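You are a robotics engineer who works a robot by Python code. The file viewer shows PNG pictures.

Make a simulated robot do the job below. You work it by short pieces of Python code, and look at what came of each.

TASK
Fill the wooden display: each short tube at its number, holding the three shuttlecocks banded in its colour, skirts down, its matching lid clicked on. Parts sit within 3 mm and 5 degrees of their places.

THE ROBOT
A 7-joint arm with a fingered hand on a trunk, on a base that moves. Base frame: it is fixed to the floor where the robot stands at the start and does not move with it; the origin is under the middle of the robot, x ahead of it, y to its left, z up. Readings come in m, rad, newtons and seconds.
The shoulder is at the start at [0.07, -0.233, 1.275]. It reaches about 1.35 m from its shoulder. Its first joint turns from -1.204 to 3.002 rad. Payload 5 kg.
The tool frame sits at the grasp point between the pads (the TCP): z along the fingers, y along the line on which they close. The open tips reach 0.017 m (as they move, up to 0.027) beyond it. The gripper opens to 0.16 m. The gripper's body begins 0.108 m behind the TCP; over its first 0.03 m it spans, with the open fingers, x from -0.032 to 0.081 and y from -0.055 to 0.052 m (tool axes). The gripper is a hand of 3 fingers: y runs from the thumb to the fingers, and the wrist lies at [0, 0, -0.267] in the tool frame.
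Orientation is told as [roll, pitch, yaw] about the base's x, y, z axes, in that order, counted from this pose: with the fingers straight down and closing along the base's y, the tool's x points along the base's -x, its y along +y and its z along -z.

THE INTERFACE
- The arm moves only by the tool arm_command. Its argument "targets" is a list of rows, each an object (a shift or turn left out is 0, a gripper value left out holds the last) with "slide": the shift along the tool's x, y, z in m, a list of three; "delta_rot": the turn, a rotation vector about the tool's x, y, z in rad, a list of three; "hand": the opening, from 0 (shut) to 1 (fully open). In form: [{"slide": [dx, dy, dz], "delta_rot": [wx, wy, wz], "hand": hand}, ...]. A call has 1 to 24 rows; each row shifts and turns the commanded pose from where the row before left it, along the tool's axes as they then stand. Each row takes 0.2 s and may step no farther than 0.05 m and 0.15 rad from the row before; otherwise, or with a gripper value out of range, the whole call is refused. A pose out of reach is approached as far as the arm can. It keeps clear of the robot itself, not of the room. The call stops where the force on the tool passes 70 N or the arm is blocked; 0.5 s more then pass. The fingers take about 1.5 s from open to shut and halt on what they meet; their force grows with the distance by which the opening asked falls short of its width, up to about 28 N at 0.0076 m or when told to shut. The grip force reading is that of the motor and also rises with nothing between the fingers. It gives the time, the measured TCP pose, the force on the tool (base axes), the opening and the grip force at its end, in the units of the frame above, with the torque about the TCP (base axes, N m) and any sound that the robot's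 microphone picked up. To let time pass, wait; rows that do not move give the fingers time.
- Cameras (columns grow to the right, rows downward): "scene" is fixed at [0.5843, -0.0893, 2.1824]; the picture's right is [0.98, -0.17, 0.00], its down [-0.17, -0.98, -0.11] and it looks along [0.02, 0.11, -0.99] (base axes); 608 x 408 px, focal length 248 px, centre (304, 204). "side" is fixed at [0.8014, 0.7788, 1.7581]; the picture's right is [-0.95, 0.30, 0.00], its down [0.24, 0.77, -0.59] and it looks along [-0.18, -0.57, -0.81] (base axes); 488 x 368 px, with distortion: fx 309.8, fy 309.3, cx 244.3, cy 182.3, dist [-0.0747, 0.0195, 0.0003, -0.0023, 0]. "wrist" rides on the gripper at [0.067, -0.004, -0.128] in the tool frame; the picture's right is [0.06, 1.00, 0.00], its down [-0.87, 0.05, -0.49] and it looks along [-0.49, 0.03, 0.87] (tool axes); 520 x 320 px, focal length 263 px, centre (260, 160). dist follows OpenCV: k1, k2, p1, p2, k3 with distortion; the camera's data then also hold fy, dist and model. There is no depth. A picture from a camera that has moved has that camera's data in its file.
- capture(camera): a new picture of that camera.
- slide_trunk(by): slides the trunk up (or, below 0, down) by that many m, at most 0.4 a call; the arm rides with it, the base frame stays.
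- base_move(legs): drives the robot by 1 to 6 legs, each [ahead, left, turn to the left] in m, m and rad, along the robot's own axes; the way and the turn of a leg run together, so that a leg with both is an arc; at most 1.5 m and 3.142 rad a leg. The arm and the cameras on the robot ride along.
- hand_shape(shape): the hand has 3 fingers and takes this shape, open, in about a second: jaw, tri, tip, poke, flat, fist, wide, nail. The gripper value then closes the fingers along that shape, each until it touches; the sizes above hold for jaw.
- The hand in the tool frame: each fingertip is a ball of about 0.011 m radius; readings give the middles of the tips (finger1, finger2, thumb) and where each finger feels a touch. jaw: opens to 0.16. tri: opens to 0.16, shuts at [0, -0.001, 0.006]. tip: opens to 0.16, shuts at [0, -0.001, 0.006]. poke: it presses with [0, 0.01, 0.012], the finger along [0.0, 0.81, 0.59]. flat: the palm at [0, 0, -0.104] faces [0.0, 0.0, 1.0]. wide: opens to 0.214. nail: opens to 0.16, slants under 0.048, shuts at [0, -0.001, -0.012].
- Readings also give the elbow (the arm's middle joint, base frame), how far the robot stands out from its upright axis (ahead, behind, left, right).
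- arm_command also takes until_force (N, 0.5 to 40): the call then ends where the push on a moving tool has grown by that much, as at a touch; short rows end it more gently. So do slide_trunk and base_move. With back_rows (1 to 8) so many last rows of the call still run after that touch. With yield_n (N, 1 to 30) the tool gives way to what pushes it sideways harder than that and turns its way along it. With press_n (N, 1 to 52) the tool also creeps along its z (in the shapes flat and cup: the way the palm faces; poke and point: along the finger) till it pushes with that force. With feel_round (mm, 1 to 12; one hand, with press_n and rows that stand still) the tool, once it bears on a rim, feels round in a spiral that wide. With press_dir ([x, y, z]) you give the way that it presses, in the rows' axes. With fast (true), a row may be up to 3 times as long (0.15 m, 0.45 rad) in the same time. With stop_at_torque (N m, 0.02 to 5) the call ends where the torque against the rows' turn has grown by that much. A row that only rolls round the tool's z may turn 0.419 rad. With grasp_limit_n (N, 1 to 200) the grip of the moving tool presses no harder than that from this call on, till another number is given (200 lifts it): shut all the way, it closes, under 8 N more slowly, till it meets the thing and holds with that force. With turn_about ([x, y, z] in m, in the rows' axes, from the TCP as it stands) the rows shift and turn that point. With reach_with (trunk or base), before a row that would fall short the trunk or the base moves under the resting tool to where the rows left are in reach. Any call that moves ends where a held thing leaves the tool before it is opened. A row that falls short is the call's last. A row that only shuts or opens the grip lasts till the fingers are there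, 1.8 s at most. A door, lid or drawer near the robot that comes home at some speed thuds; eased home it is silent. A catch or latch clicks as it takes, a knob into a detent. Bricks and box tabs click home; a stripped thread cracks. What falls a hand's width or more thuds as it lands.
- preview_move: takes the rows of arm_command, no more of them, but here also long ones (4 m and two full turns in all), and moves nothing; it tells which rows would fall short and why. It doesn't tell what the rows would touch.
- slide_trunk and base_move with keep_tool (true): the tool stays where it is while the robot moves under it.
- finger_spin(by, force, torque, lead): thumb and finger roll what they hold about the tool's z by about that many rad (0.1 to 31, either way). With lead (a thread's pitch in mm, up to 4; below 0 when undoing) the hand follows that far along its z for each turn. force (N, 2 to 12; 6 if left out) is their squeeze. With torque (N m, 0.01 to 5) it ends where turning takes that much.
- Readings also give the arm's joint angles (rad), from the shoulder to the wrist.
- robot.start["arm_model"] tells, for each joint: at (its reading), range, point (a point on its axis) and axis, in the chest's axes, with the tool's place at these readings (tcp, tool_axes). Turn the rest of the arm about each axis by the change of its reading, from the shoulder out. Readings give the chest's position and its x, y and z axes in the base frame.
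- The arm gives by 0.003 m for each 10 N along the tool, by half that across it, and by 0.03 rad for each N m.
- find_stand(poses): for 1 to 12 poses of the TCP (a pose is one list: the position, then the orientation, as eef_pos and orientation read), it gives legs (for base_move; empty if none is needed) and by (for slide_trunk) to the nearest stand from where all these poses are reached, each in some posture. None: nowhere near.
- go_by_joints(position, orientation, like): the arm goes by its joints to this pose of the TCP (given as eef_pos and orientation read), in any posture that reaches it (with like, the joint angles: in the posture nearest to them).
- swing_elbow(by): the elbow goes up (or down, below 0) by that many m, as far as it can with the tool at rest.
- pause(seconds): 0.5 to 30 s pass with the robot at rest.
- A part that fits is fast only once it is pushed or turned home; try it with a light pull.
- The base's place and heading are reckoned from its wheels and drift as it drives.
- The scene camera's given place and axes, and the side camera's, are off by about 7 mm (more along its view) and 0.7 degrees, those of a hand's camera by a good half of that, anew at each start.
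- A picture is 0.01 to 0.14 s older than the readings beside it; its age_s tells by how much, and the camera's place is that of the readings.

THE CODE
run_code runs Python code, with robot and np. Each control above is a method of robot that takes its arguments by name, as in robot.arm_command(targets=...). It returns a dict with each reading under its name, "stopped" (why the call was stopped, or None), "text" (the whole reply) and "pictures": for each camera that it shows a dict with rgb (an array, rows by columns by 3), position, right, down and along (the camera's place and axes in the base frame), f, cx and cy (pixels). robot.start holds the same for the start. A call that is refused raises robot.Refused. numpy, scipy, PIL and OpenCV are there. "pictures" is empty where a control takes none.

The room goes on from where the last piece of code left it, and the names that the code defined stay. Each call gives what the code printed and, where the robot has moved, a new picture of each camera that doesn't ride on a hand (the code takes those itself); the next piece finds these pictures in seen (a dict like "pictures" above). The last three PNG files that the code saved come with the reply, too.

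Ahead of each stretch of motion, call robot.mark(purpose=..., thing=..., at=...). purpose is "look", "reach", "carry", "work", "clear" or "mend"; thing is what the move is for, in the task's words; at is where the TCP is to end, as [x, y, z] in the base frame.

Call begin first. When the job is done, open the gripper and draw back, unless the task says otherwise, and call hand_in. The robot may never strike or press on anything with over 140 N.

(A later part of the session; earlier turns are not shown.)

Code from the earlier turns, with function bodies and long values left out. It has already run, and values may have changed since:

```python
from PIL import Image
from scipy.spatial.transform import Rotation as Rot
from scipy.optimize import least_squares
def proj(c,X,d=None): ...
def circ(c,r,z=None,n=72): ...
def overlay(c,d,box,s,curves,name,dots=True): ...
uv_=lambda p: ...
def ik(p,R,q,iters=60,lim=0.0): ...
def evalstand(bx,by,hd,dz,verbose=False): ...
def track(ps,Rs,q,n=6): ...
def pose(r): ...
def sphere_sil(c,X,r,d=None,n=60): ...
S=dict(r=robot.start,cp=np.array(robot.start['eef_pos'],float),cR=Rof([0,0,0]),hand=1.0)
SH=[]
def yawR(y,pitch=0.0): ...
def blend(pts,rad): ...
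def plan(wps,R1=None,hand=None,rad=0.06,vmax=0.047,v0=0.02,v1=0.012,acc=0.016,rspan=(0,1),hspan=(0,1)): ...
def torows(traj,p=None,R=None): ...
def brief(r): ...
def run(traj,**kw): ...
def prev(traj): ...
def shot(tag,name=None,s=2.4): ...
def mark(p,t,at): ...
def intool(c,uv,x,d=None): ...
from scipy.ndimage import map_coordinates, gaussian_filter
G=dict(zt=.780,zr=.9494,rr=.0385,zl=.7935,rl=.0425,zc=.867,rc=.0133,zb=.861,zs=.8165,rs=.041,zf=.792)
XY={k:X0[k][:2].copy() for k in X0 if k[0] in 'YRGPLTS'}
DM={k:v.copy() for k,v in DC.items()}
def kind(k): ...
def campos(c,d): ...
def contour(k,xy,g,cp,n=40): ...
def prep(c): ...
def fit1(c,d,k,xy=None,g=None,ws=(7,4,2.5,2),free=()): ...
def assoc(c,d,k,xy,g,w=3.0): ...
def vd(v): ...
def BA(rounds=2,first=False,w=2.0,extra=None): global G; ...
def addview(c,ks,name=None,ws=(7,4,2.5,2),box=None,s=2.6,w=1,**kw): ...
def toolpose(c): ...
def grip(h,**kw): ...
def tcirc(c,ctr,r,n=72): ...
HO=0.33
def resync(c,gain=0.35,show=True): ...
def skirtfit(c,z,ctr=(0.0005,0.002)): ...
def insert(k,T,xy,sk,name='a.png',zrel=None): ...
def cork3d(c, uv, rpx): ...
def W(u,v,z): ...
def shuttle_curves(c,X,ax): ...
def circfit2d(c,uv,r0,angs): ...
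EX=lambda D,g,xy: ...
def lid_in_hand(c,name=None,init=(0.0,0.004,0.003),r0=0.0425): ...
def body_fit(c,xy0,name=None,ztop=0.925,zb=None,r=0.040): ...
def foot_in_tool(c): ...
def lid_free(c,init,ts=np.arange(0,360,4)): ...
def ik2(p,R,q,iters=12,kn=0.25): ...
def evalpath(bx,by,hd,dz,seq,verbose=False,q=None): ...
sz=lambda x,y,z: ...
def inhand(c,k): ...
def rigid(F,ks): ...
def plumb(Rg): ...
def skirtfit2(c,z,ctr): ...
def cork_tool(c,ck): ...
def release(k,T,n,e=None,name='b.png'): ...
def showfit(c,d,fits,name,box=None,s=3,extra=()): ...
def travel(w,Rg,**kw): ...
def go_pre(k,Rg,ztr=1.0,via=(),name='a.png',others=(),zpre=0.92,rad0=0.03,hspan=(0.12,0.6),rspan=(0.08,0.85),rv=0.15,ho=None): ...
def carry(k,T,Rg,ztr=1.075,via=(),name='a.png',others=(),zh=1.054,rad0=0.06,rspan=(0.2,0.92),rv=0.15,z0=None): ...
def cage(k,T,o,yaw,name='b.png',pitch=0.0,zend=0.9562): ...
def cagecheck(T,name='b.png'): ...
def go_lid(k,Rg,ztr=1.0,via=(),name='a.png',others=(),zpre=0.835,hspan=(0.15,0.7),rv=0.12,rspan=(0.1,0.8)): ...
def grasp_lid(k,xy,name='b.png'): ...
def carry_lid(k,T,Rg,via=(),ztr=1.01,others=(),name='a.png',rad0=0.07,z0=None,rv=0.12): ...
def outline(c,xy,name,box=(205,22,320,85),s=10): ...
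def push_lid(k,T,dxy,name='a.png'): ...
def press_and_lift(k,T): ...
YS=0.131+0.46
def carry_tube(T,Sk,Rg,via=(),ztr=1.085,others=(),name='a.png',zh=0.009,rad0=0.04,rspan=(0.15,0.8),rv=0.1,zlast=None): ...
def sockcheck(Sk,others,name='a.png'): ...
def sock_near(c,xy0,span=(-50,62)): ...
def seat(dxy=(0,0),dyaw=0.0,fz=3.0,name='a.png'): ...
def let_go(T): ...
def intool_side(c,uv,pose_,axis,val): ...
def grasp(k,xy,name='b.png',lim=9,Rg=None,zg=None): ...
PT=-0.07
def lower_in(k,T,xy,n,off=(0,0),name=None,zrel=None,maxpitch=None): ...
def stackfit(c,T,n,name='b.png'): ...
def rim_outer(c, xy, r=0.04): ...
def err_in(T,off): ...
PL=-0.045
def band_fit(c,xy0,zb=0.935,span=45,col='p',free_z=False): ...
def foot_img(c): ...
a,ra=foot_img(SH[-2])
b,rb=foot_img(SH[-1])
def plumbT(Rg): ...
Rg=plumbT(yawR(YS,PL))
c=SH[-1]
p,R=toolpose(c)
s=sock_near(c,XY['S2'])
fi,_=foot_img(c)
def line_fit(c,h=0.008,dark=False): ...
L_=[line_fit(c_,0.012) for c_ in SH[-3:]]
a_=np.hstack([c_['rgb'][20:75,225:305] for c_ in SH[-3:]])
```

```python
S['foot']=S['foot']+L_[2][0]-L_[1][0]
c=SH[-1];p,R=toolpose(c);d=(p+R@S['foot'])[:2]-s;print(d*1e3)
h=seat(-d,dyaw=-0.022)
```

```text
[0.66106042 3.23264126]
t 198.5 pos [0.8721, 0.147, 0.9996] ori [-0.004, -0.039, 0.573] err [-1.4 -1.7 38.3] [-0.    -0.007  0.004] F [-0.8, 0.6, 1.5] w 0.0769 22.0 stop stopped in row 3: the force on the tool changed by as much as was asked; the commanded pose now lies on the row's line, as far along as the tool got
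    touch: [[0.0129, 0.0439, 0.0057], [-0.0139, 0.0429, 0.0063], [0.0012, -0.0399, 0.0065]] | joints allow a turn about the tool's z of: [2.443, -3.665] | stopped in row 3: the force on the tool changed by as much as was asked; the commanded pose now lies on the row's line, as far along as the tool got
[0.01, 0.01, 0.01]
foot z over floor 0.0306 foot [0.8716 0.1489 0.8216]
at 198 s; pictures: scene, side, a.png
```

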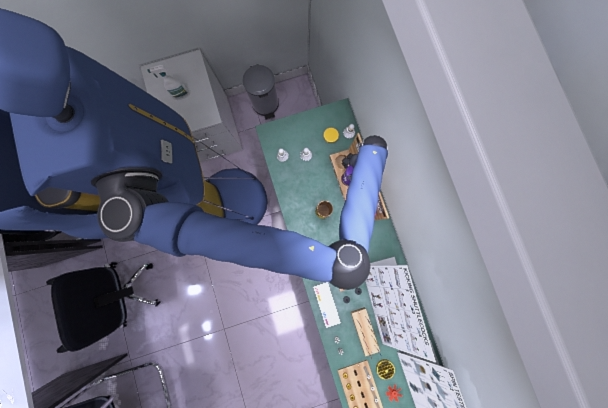

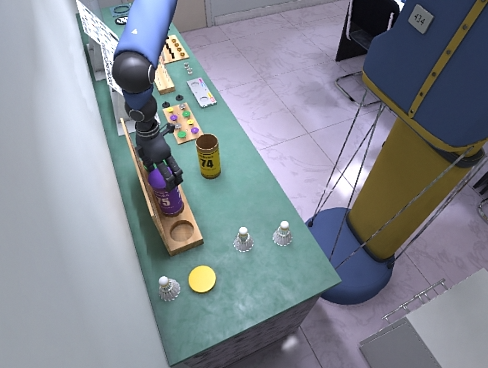

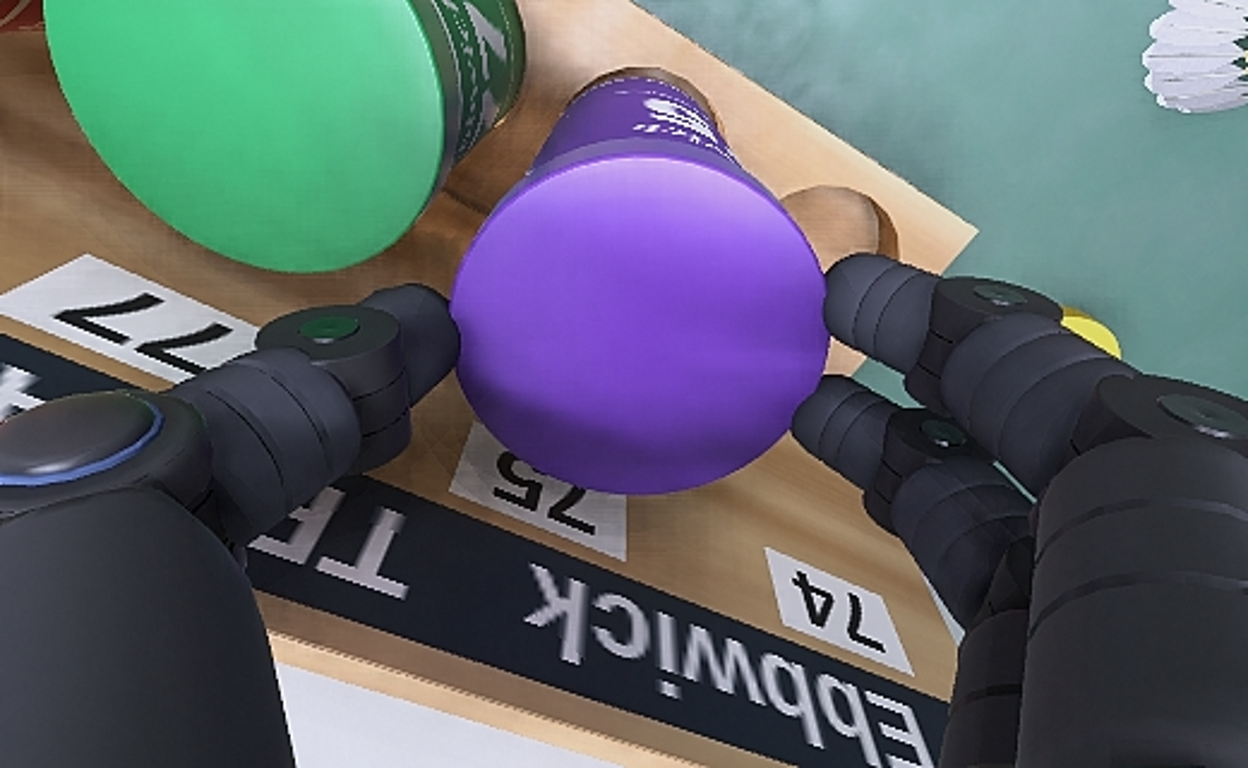

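```python
c=SH[-1];p,R=toolpose(c);s2=sock_near(c,s,span=(-35,55));lf,rr=line_fit(c,0.012)
print('line',(lf*1e3).round(1),rr,'sock-XY',((s2-XY['S2'])*1e3).round(1),'foot-socket',(((p+R@(S['foot']+lf))[:2]-s2)*1e3).round(1),'lid-socket',(((p+R@S['lid'])[:2]-s2)*1e3).round(1))
print(S['r']['text'])
overlay(c,DM['wrist'],(205,15,320,85),10,[(circ(np.r_[s2,G['zs']],G['rs']),'cyan'),(circ(p+R@(S['foot']+lf),0.040),'yellow')],'b.png')
```

```text
line [-0.6 -0.1  0. ] 0.33166642151669934 sock-XY [-1.  -0.8] foot-socket [ 2.6 -0.9] lid-socket [ 1.2 -1.2]
time: 198.5
eef_pos: [0.8721, 0.147, 0.9996]
orientation: [-0.004, -0.039, 0.573]
force: [-0.8, 0.6, 1.5]
ft_torque: [0.01, 0.01, 0.01]
grip_width: 0.0769
grasp_force: 22.0
shape: jaw
fingertips: [[0.0156, 0.0516, 0.0062], [-0.0151, 0.0509, 0.006], [0.0002, -0.0481, 0.0053]]
touch: [[0.0129, 0.0439, 0.0057], [-0.0139, 0.0429, 0.0063], [0.0012, -0.0399, 0.0065]]
joint angles: [1.702, 0.576, -2.11, 1.637, -1.068, 0.049, 0.6]
elbow: [0.6535, -0.1784, 1.5543]
joints allow a turn about the tool's z of: [2.443, -3.665]
trunk travel left (down, up): [-0.9, 0.04]
robot x, y, heading: [0.0418, 0.2593, 0.12]
stands out: [0.867, 0.28, 0.28, 0.618]
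chest position: [0.0467, 0.2563, 1.5101]
chest axes: [[0.9926, 0.1209, -0.0051], [-0.1209, 0.9927, 0.0038], [0.0055, -0.0031, 1.0]]
stopped in row 3: the force on the tool changed by as much as was asked; the commanded pose now lies on the row's line, as far along as the tool got
at 198 s; pictures: b.png
```

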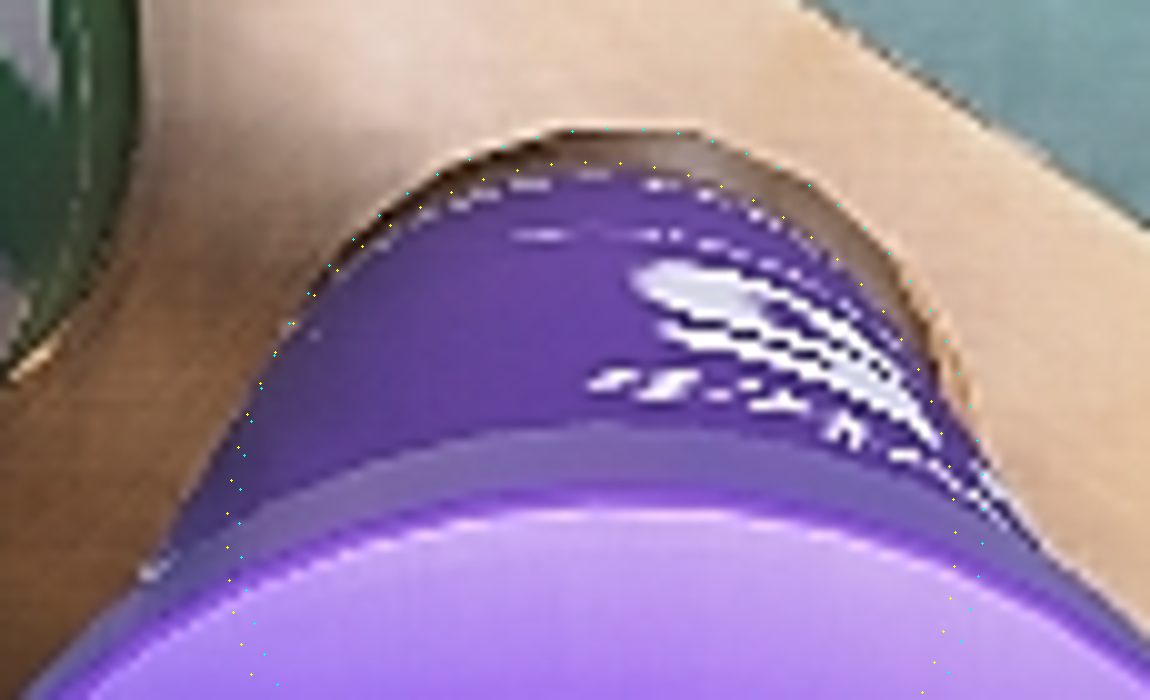

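```python
S['foot']=S['foot']+lf
d=(p+R@S['foot'])[:2]-s2
resync(SH[-1],gain=1.0,show=False)
mark('carry','purple tube 75',np.r_[S['cp'][:2]-d,0.968])
p0=S['cp'].copy();Rg=S['cR'];q=p0[:2]-d*0.9;zend=G['zf']+S['foot'][2]-0.007
zs=np.r_[p0[2]+0.0005,p0[2]-0.001,p0[2]-0.003,p0[2]-0.006,np.arange(p0[2]-0.010,zend+0.011,-0.005),np.arange(zend+0.009,zend-0.0005,-0.003)]
r=run([(np.r_[q,z],Rg,None) for z in zs],until_force=4);print(r['ft_torque'])
c=shot('seat','a.png');p,R=toolpose(c);S['cp']=p.copy();S['cR']=Rg
h=(p+R@S['foot'])[2]-G['zf'];print('foot z over floor',h.round(4),'foot',(p+R@S['foot']).round(4))
```

```text
t 201.1 pos [0.8705, 0.1491, 0.9701] ori [-0.004, -0.039, 0.573] err [-0.   1.5  8.8] [-0.    -0.007  0.004] F [0.0, 0.4, 0.5] w 0.0768 21.7 stop stopped in row 11: the force on the tool changed by as much as was asked; the commanded pose now lies on the row's line, as far along as the tool got
    touch: [[0.0125, 0.044, 0.0061], [-0.0143, 0.0428, 0.0065], [0.0012, -0.0402, 0.0074]] | joints allow a turn about the tool's z of: [2.443, -3.665] | stopped in row 11: the force on the tool changed by as much as was asked; the commanded pose now lies on the row's line, as far along as the tool got
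[-0.05, 0.01, -0.02]
foot z over floor 0.0011 foot [0.8691 0.1497 0.7921]
at 201 s; pictures: scene, side, a.png
```

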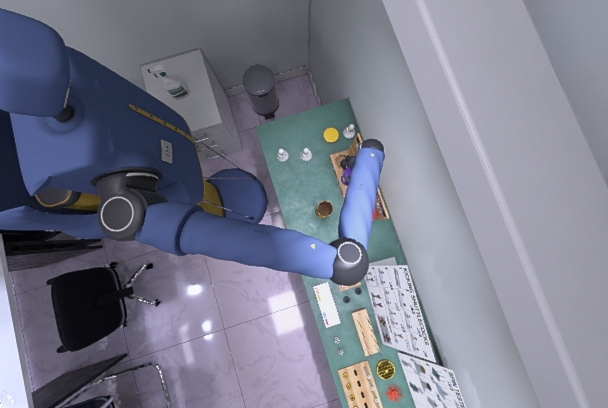

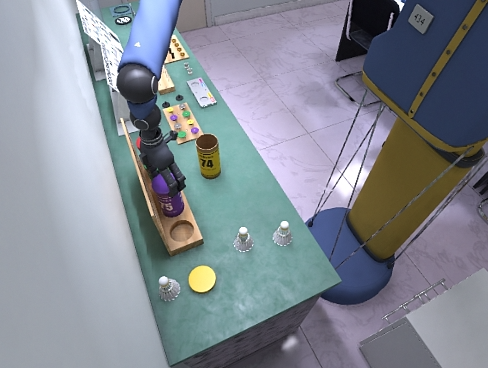

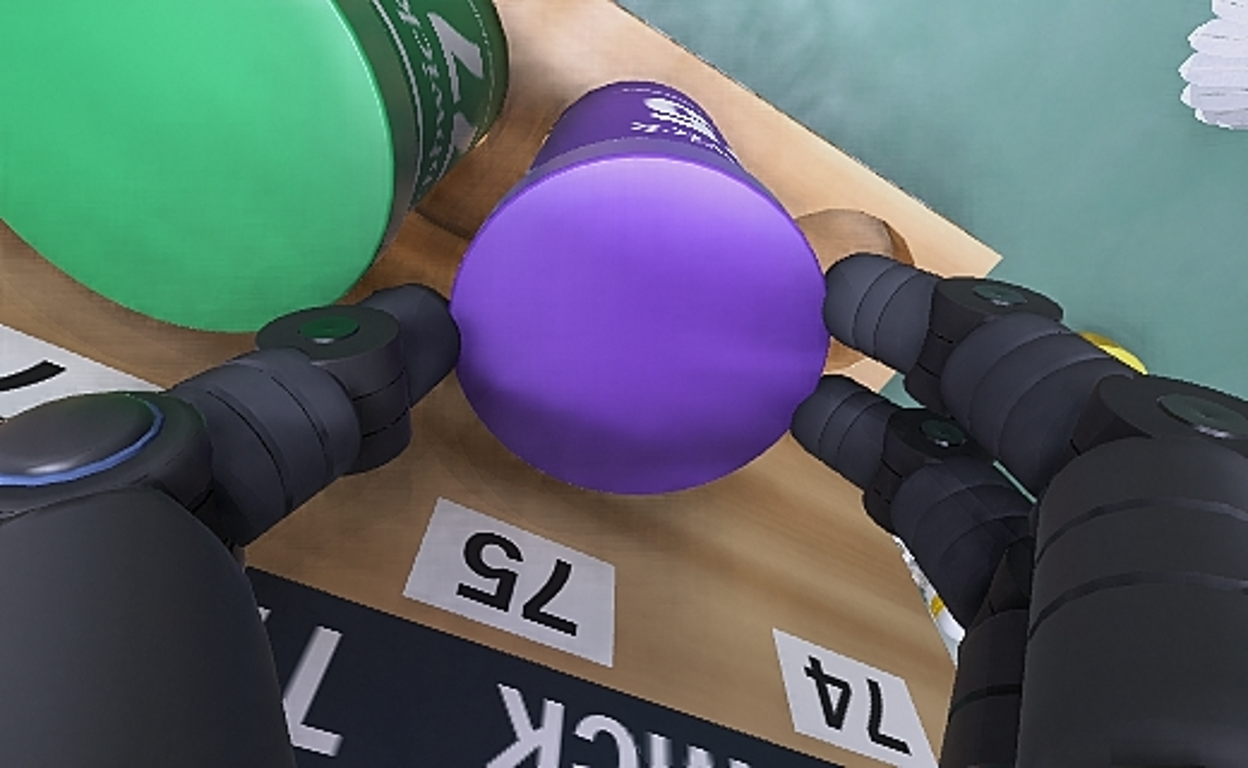

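```python
r=let_go('Tp')
print(HO,XY['Y3'],uv_(np.r_[XY['Y3'],0]))
F=go_pre('Y3',yawR(0.131,-0.07),ztr=1.012,via=[W(0.865,0.30,1.012)],rad0=0.022,rspan=(0.15,0.6),hspan=(0.15,0.55),rv=0.08,others=['Ly'])
```

```text
t 202.2 pos [0.8704, 0.149, 0.9701] ori [-0.004, -0.039, 0.573] err [0.2 1.7 0.6] [-0.    -0.007  0.004] F [0.1, 0.0, -0.5] w 0.0842 0.0 stop None
    mean force: [0.13, 0.06, 0.16] | joints allow a turn about the tool's z of: [2.443, -3.665]
   tips [[0.0146, 0.0538, 0.0051], [-0.0143, 0.054, 0.0056], [0.0003, -0.0531, 0.005]]
lid [0.8689 0.1497 0.9624]
0.33 [0.934459   0.42549009] [0.982 0.3   0.   ]
t 205.8 pos [0.9366, 0.4245, 0.921] ori [0.0, -0.075, 0.137] err [1.7 1.5 1. ] [ 0.001 -0.005  0.006] F [-0.2, 0.2, 0.0] w 0.053 0.1 stop None
    joints allow a turn about the tool's z of: [2.269, -4.363]
cam-derived err [1.7 0.6 0.3] [ 3.8 -5.5  4.5]
{'Y3': ((0.0, 0.4), 30)} elbow [0.6935, 0.0885, 1.4545] [1.51, 0.087, -2.021, 1.108, -1.094, 0.072, 1.056]
at 206 s; pictures: scene, side, a.png
```

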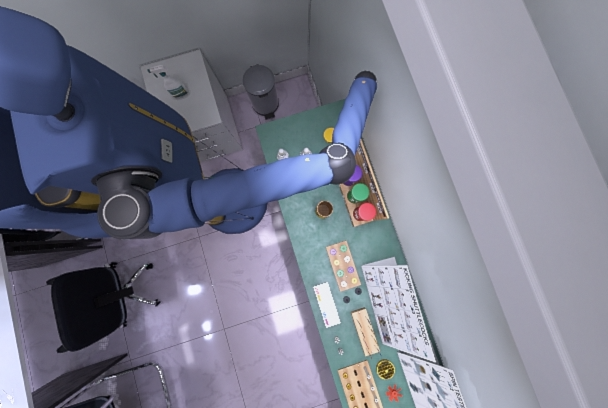

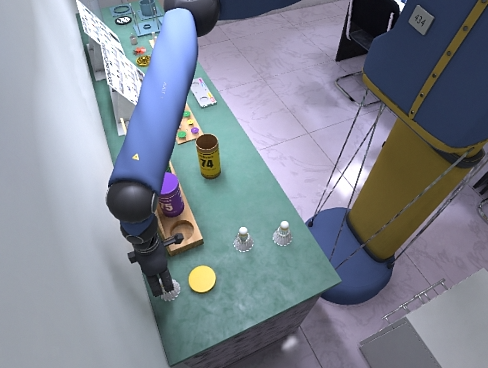

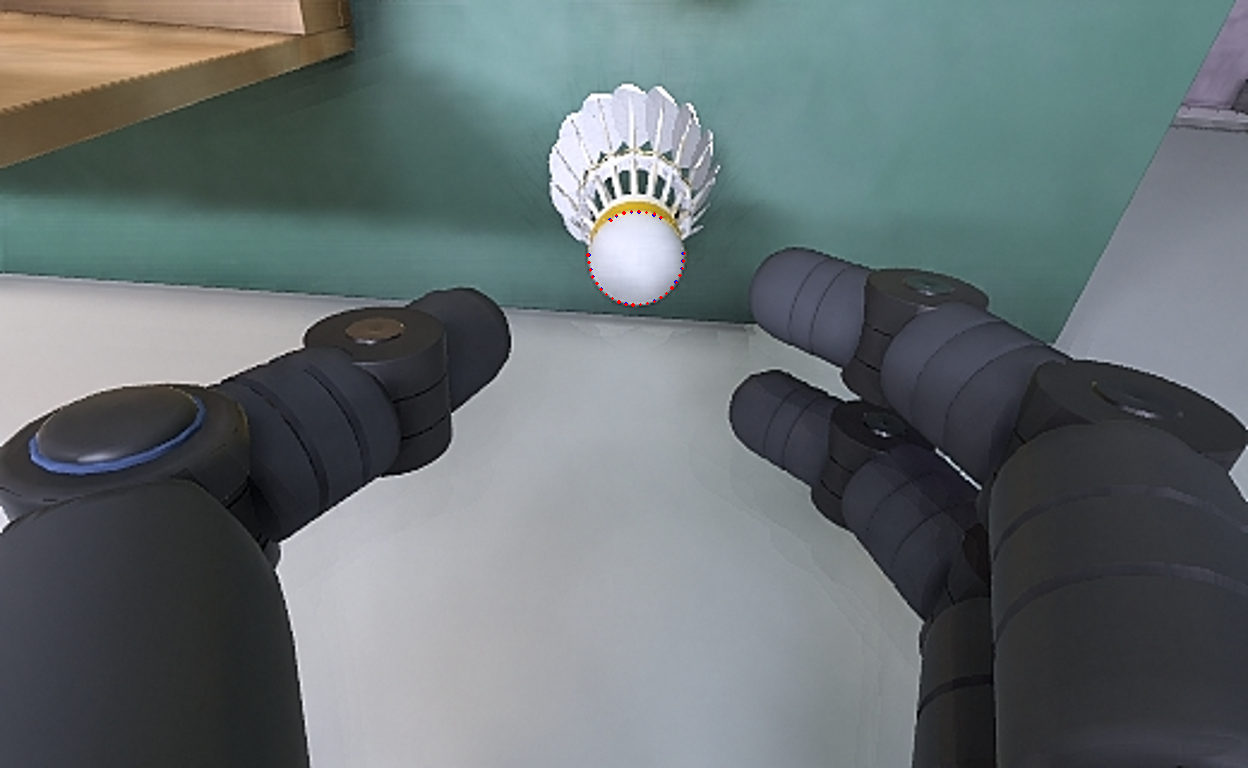

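```python
ok=grasp('Y3',F['Y3']['xy'],zg=0.867);print(ok)
```

```text
t 208.7 pos [0.9341, 0.4239, 0.8668] ori [0.0, -0.075, 0.137] err [-0.9  0.5 -0.2] [ 0.001 -0.005  0.006] F [-0.3, 0.3, 0.1] w 0.0206 3.9 stop None
    touch: [[0.0092, 0.0113, 0.0067], [-0.0088, 0.0122, 0.0061], [-0.0006, -0.0133, 0.005]] | joints allow a turn about the tool's z of: [2.269, -4.363]
cam-derived err [-0.2 -0.1 -0.5] [ 3.3 -6.1  4.2]
before [0.1 2.6 1.7] cork [0.3 0.4 1.7] 17 skirt [ 6.1 -0.2 85.6] plumb skirt [ 6.7  0.2 85.6]
True
at 209 s; pictures: scene, side, b.png
```

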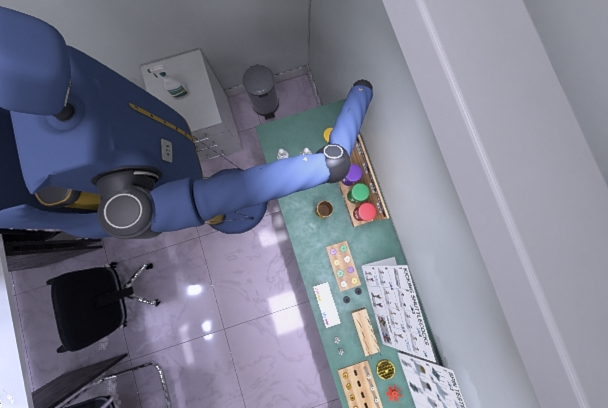

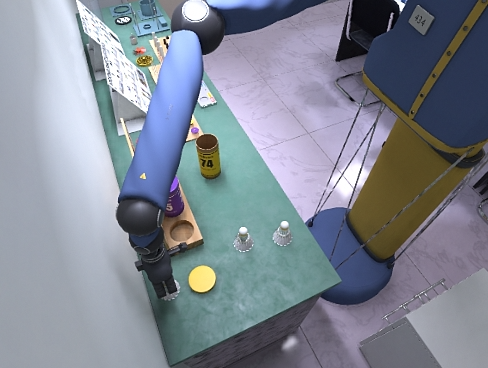

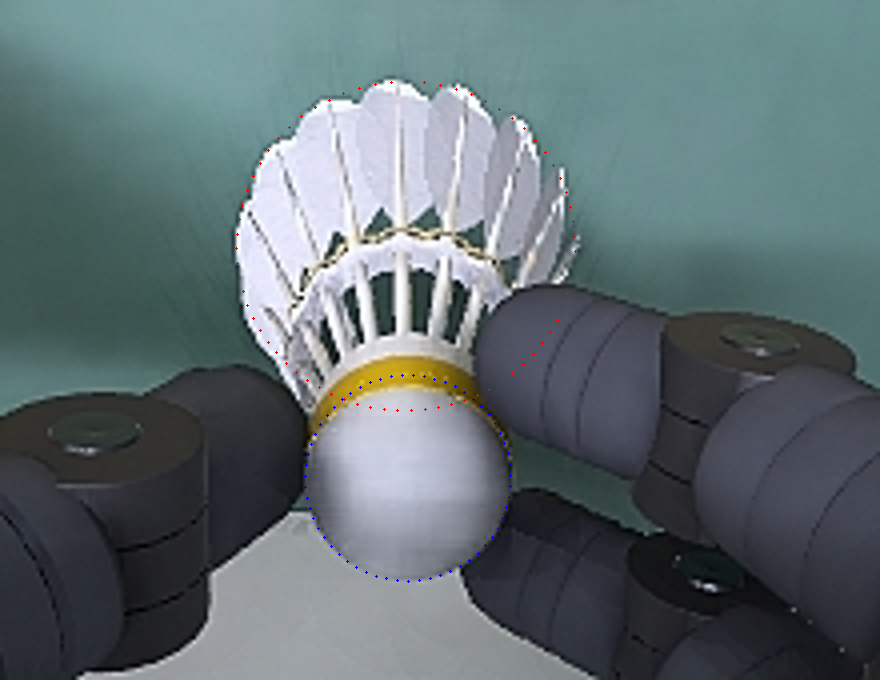

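```python
F=carry('Y3','Ty',yawR(0.131,-0.07),via=[W(0.82,0.24,1.06)],z0=1.01,rad0=0.07,rv=0.1,others=['S1'])
print(S['r']['grip_width'],S['r']['grasp_force'])
```

```text
t 212.6 pos [0.6988, 0.0006, 1.0531] ori [0.009, -0.073, 0.134] err [ 0.8  2.8 -0.9] [ 0.003 -0.003  0.004] F [-0.2, 0.5, 0.2] w 0.0184 6.5 stop None
    touch: [[0.008, 0.0118, 0.0068], [-0.0099, 0.0122, 0.0055], [0.0002, -0.0116, 0.0052]] | joints allow a turn about the tool's z of: [1.92, -4.014]
cam-derived err [ 1.4  0.2 -2.7] [ 6.  -1.7  3.2]
{'Ty': ((1.1, 1.1), 22)}
skirt-rim [ 0.5 -0.3] elbow [0.5172, -0.3725, 1.5574] [1.749, 1.004, -2.042, 2.138, -1.208, -0.154, 1.077]
0.0184 6.5
at 213 s; pictures: scene, side, a.png
```

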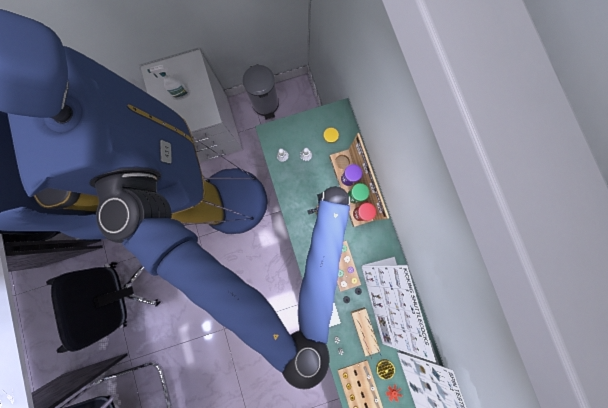

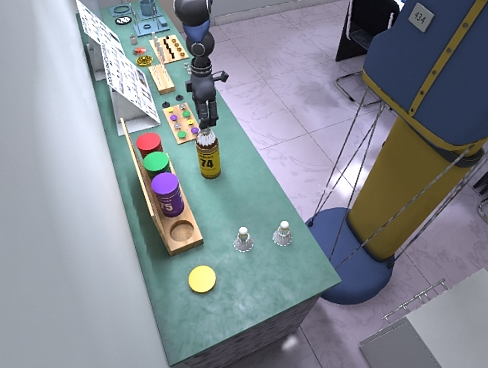

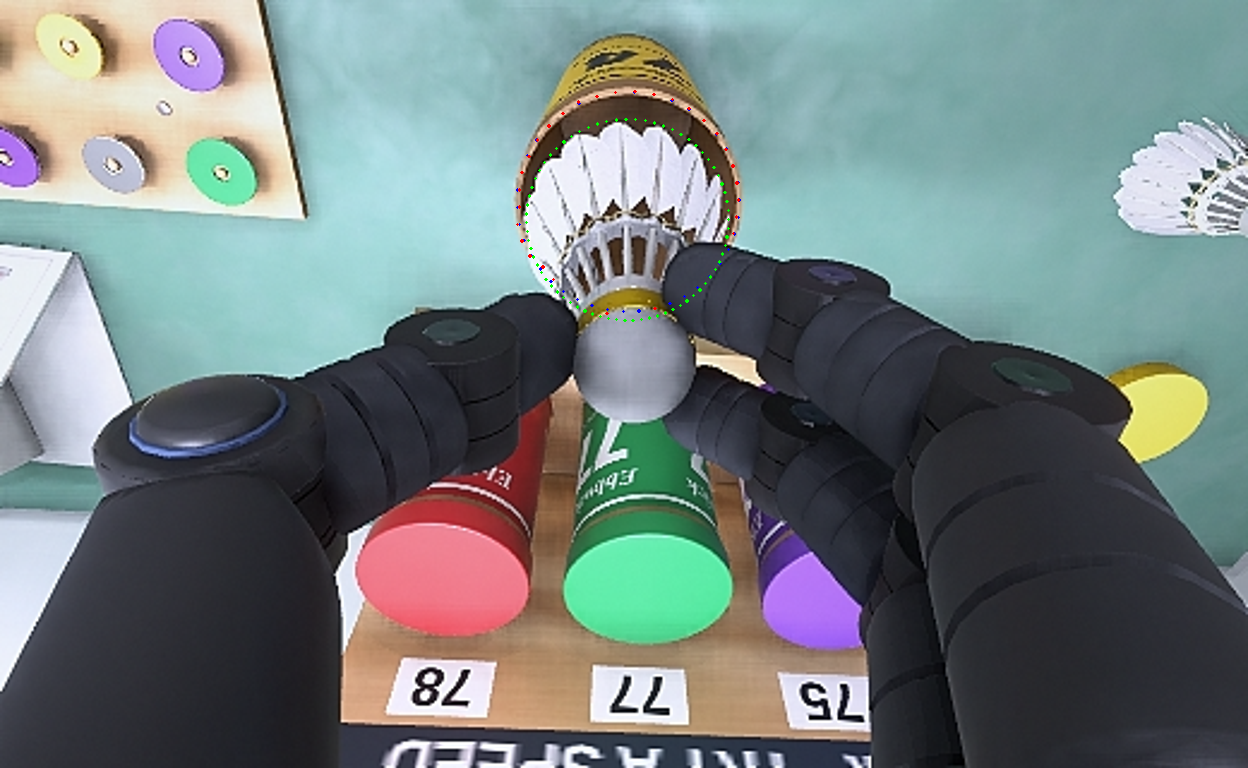

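```python
XY['Ty']=F['Ty']['xy'].copy()
e=lower_in('Y3','Ty',XY['Ty'],0,name='a.png')
e2=err_in('Ty',np.zeros(2));print(e,e2)
```

```text
skirt [ 5.6 -0.6 85.6] [ 5.6 -0.6] cork [-0.4  1.5  1.7] tilt mrad [12.  3.  0.]
t 214.1 pos [0.6976, -0.0015, 0.9672] ori [0.018, -0.073, 0.136] err [-1.   0.8  0.7] [ 0.002 -0.005  0.006] F [-0.9, -0.7, 0.1] w 0.0172 6.5 stop None
    touch: [[0.0077, 0.0118, 0.0069], [-0.0093, 0.0128, 0.0054], [-0.0003, -0.0116, 0.0047]] | joints allow a turn about the tool's z of: [1.92, -4.014]
cam-derived err [-1.4 -1.2  1.3] [ 4.7 -8.7  4.1]
rim shift [-1.  -0.4] cork err [-0.4 -0.6] skirt err [ 0.2 -1. ] z 0.9678
fit1 [-1.  -0.4] outer [-0.6 -0.1] 26
cork [-0.9 -1.5] skirt [-0.3 -1.8]
[-0.00010554 -0.00080159] [-0.00056913 -0.00161357]
at 214 s; pictures: scene, side, a.png
```

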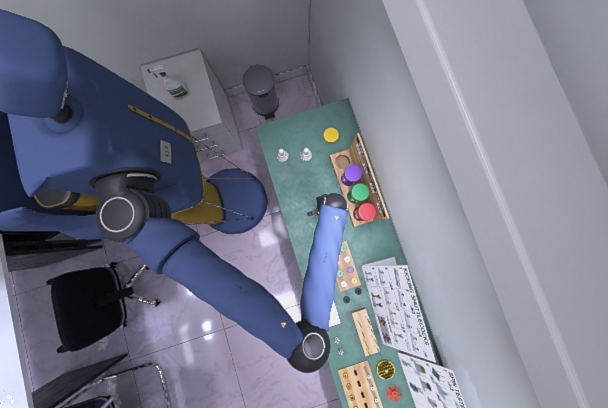

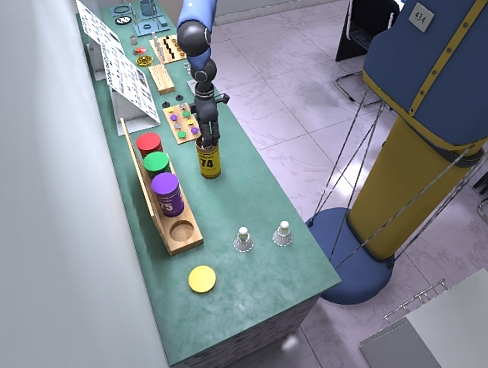

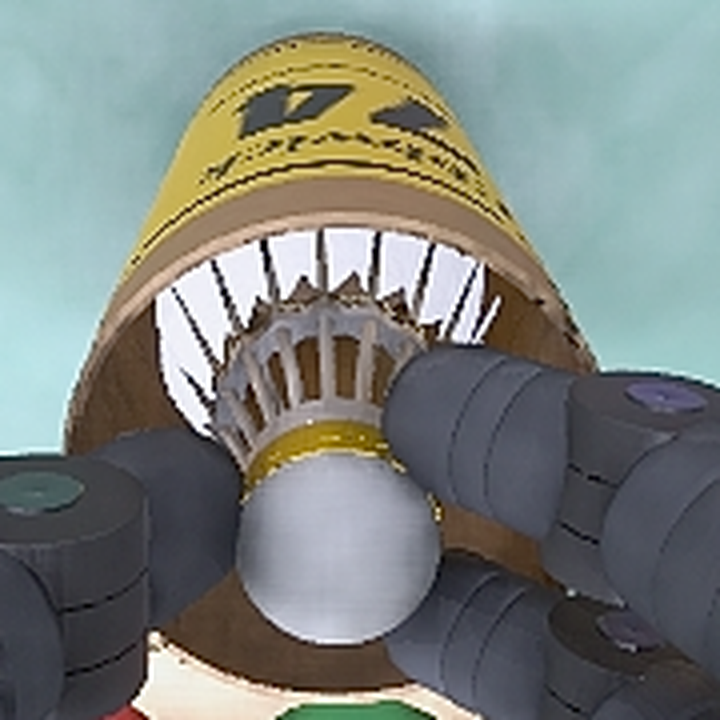

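```python
o=release('Y3','Ty',0,(e+e2)/2*0.85);print(o)
```

```text
t 215.8 pos [0.6973, 0.0, 0.9679] ori [0.02, -0.075, 0.135] err [-1.1  1.6  1. ] [ 0.004 -0.006  0.005] F [0.8, -0.2, 0.0] w 0.027 0.0 stop None
    mean force: [-0.12, 0.03, 0.18] | joints allow a turn about the tool's z of: [1.92, -4.014] | heard: thud
cam-derived err [-0.   0.9  0.8] [ 4.5 -9.4  4. ]
rim shift [-0.8  1.3]
released at [0.5 0.3]
cork off axis [ 1.5 -0.2] 13
[ 0.00151181 -0.00020772]
at 216 s; pictures: scene, side, b.png
```

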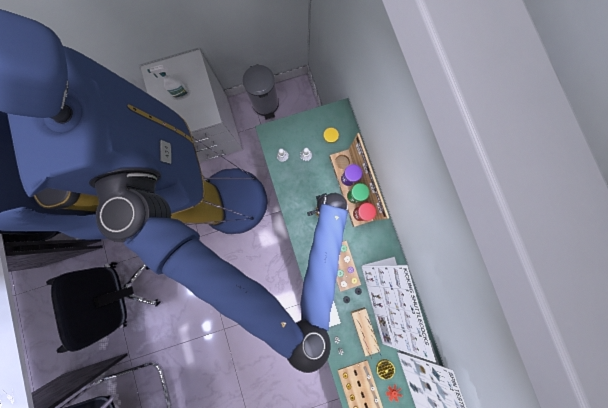

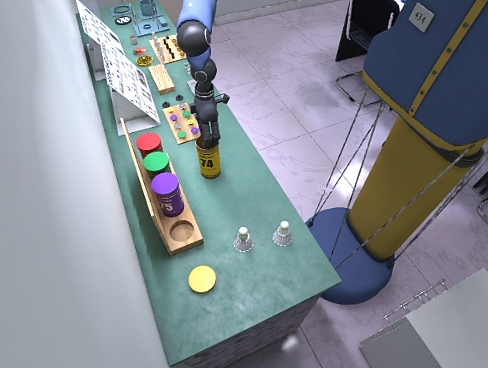

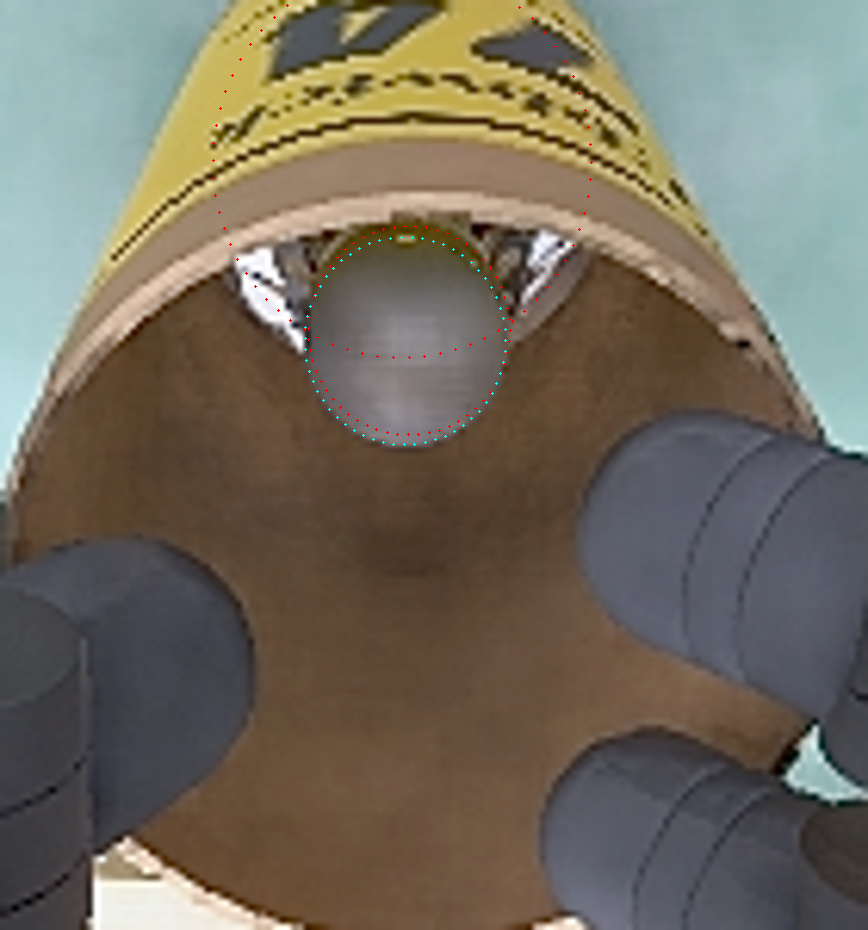

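```python
F=go_pre('Y2',yawR(0.131,PT),ztr=1.0,others=['Y1','Ly'])
```

```text
t 218.6 pos [0.6651, 0.3314, 0.9216] ori [0.001, -0.071, 0.133] err [-0.6 -0.5  1.6] [ 0.001 -0.001  0.002] F [-0.5, 0.4, 1.0] w 0.05 0.2 stop None
    joints allow a turn about the tool's z of: [1.571, -4.712]
cam-derived err [ 0.9 -2.2  1.5] [ 5.6 -4.5 -0.6]
{'Y2': ((0.7, 1.5), 23), 'Ly': ((1.5, 1.6), 22)} elbow [0.6879, -0.0595, 1.4448] [1.487, 0.358, -1.974, 1.909, -1.18, -0.291, 1.513]
at 219 s; pictures: scene, side, a.png
```

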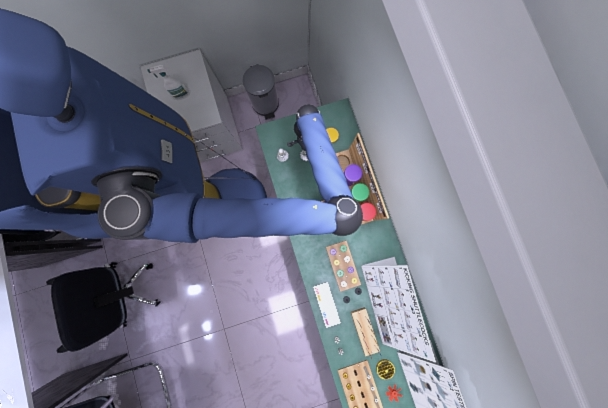

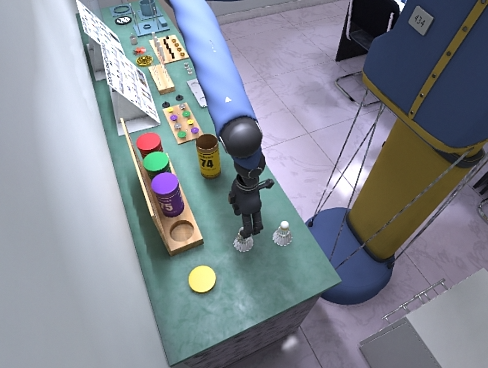

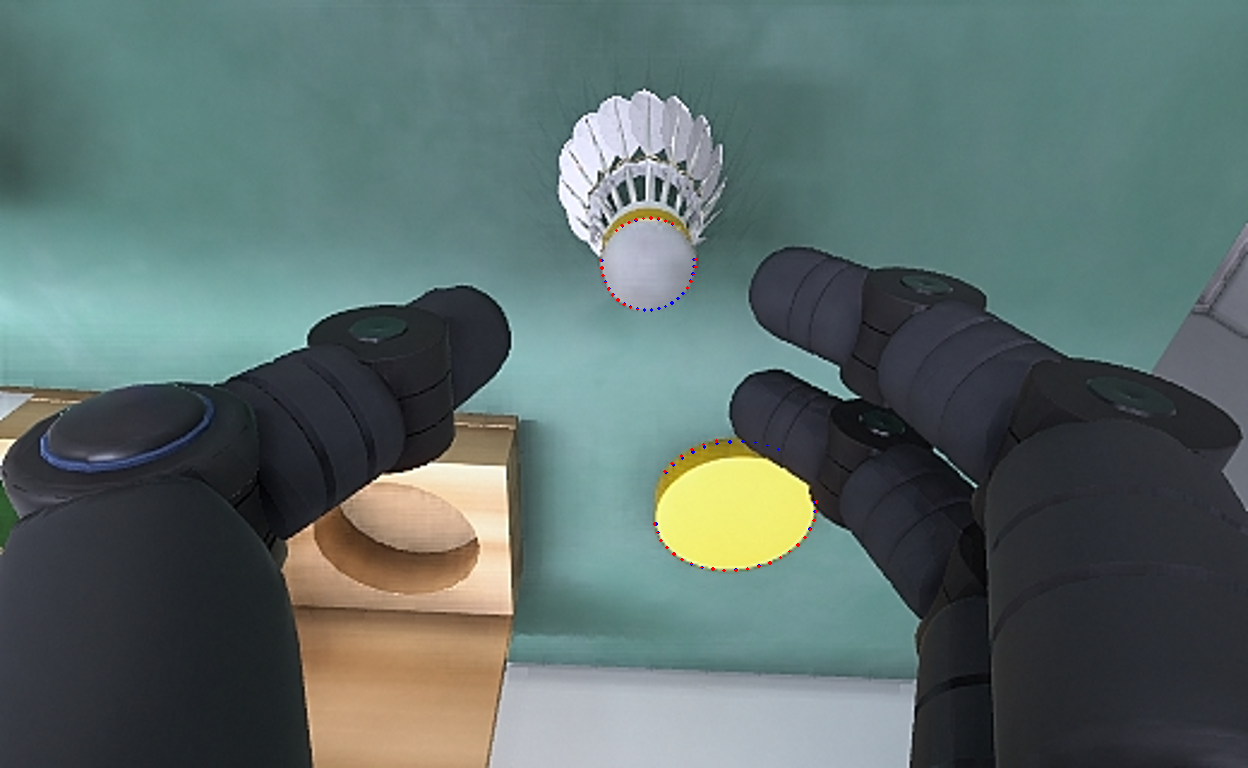

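```python
XY['Ly']=0.5*(XY['Ly']+F['Ly']['xy'])
ok=grasp('Y2',F['Y2']['xy'],zg=0.867);print(ok)
if ok: F=carry('Y2','Ty',yawR(0.131,PT),rad0=0.09)
```

```text
t 221.6 pos [0.6664, 0.3339, 0.8681] ori [0.004, -0.072, 0.132] err [-0.1  0.4  1.1] [ 0.004 -0.001  0.001] F [0.1, 0.3, 0.2] w 0.0171 6.2 stop None
    touch: [[0.0076, 0.0127, 0.0065], [-0.0101, 0.0155, 0.0055], [0.0001, -0.0101, 0.005]] | joints allow a turn about the tool's z of: [1.571, -4.712]
cam-derived err [-1.6  0.   0.2] [ 7.6 -3.7  1. ]
before [-1.2  2.3  2.5] cork [-0.9  3.1  2.5] 12 skirt [ 4.7  0.2 86.4] plumb skirt [ 5.4  2.6 86.4]
True
t 224.8 pos [0.6979, -0.0017, 1.0521] ori [0.037, -0.073, 0.132] err [ 0.5  1.1 -1.9] [ 0.003 -0.006  0.004] F [-0.5, 0.3, -0.4] w 0.0157 6.7 stop None
    touch: [[0.0078, 0.0128, 0.0071], [-0.0108, 0.0154, 0.0063], [-0.0006, -0.0098, 0.0051]] | joints allow a turn about the tool's z of: [1.92, -4.014]
cam-derived err [ 0.7  0.7 -2.5] [ 4.5 -7.5  5. ]
{'Ty': ((0.1, 0.2), 21)}
skirt-rim [1.3 1. ] elbow [0.5047, -0.3855, 1.5471] [1.758, 1.028, -2.035, 2.142, -1.196, -0.131, 1.058]
at 225 s; pictures: scene, side, b.png, a.png
```

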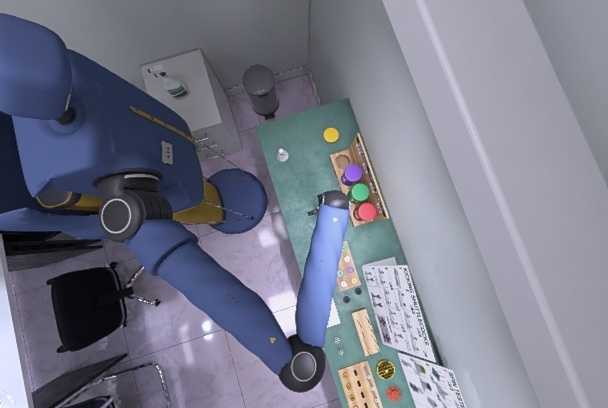

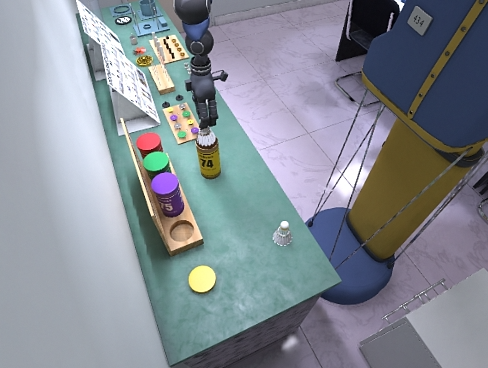

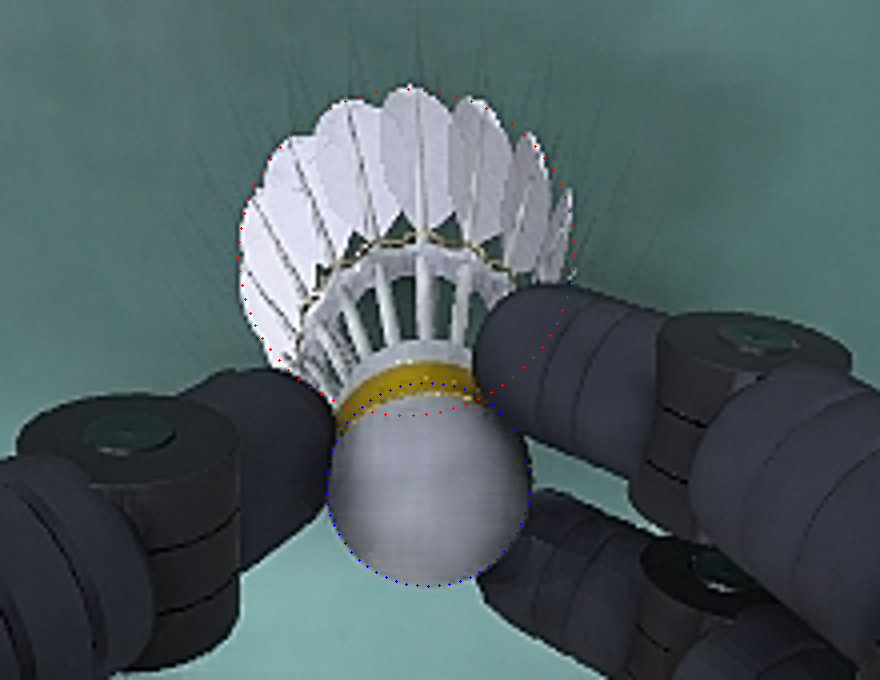

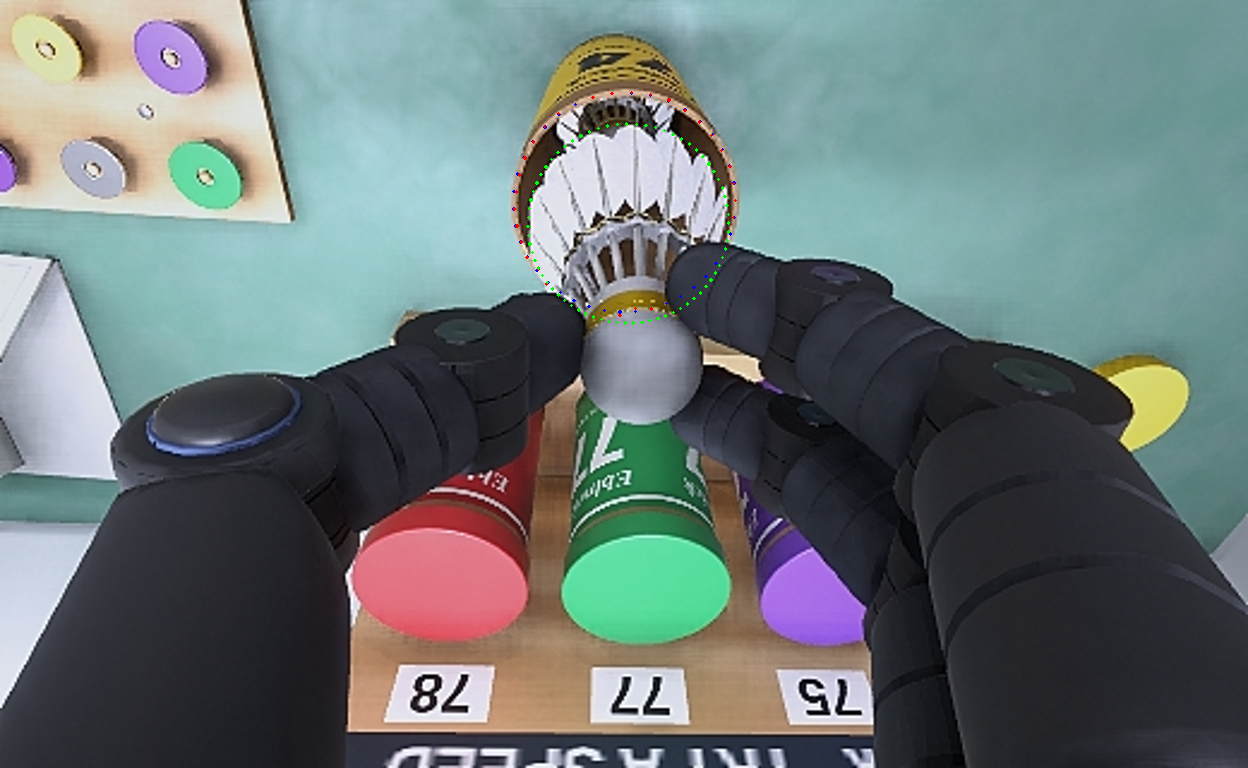

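```python
off=S['low'].copy()
e=lower_in('Y2','Ty',XY['Ty'],1,off,name='a.png')
e2=err_in('Ty',off);print(e,e2)
```

```text
skirt [ 4.7  0.4 86.4] [5.2 0.4] cork [-1.   3.   2.5] tilt mrad [-8.  6.  0.]
t 226.5 pos [0.698, -0.0022, 0.9667] ori [0.029, -0.069, 0.135] err [-0.8  0.8  0.2] [ 0.001 -0.008  0.006] F [-1.5, 0.1, -1.1] w 0.0153 6.8 stop None
    touch: [[0.0074, 0.0116, 0.0069], [-0.0094, 0.0142, 0.0067], [-0.0002, -0.0106, 0.005]] | joints allow a turn about the tool's z of: [1.92, -4.014]
cam-derived err [-0.  -1.9 -0.4] [ 2.8 -9.4  4.2]
rim shift [ 0.1 -1.4] cork err [-0.2 -0.5] skirt err [ 0.1 -0.6] z 0.9661
fit1 [ 0.1 -1.4] outer [ 0.  -1.2] 27
cork [ 1.4 -1.5] skirt [ 1.7 -1.5]
[-5.00373919e-05 -5.42180969e-04] [ 5.59143577e-05 -1.26517959e-03]
at 226 s; pictures: scene, side, a.png
```

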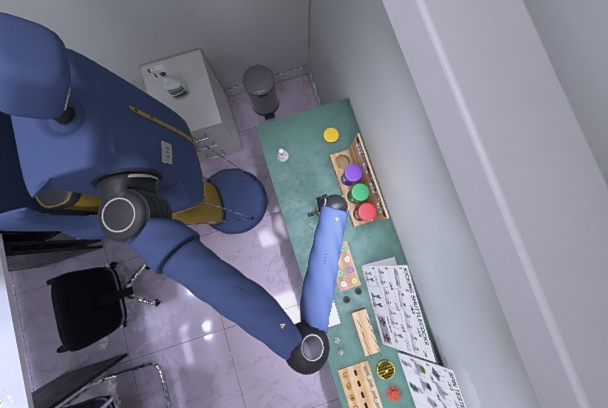

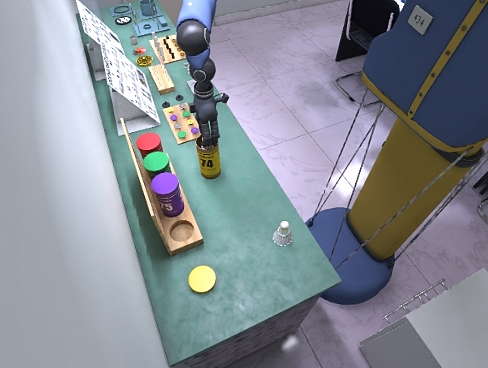

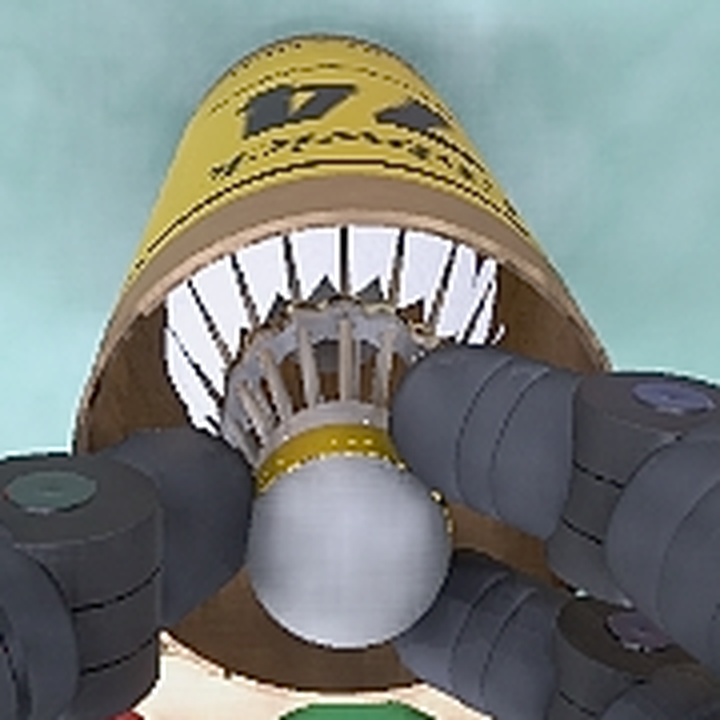

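```python
o=release('Y2','Ty',1,None);print(o)
```

```text
t 227.7 pos [0.6983, -0.0021, 0.9669] ori [0.029, -0.069, 0.135] err [-0.5  1.5  0.5] [ 0.001 -0.008  0.006] F [0.0, 0.6, 0.8] w 0.0276 0.0 stop None
    mean force: [0.02, -0.07, 0.07] | joints allow a turn about the tool's z of: [1.92, -4.014]
   tips [[0.0145, 0.0245, 0.0058], [-0.0153, 0.0242, 0.0052], [-0.0004, -0.0257, 0.0058]]
cam-derived err [ 0.2 -1.1 -0. ] [ 2.9 -9.7  4.1]
rim shift [-0.1 -2. ]
released at [ 1.8 -0.1]
cork off axis [0.4 2. ] 29
[0.00042184 0.00200224]
at 228 s; pictures: scene, side, b.png
```

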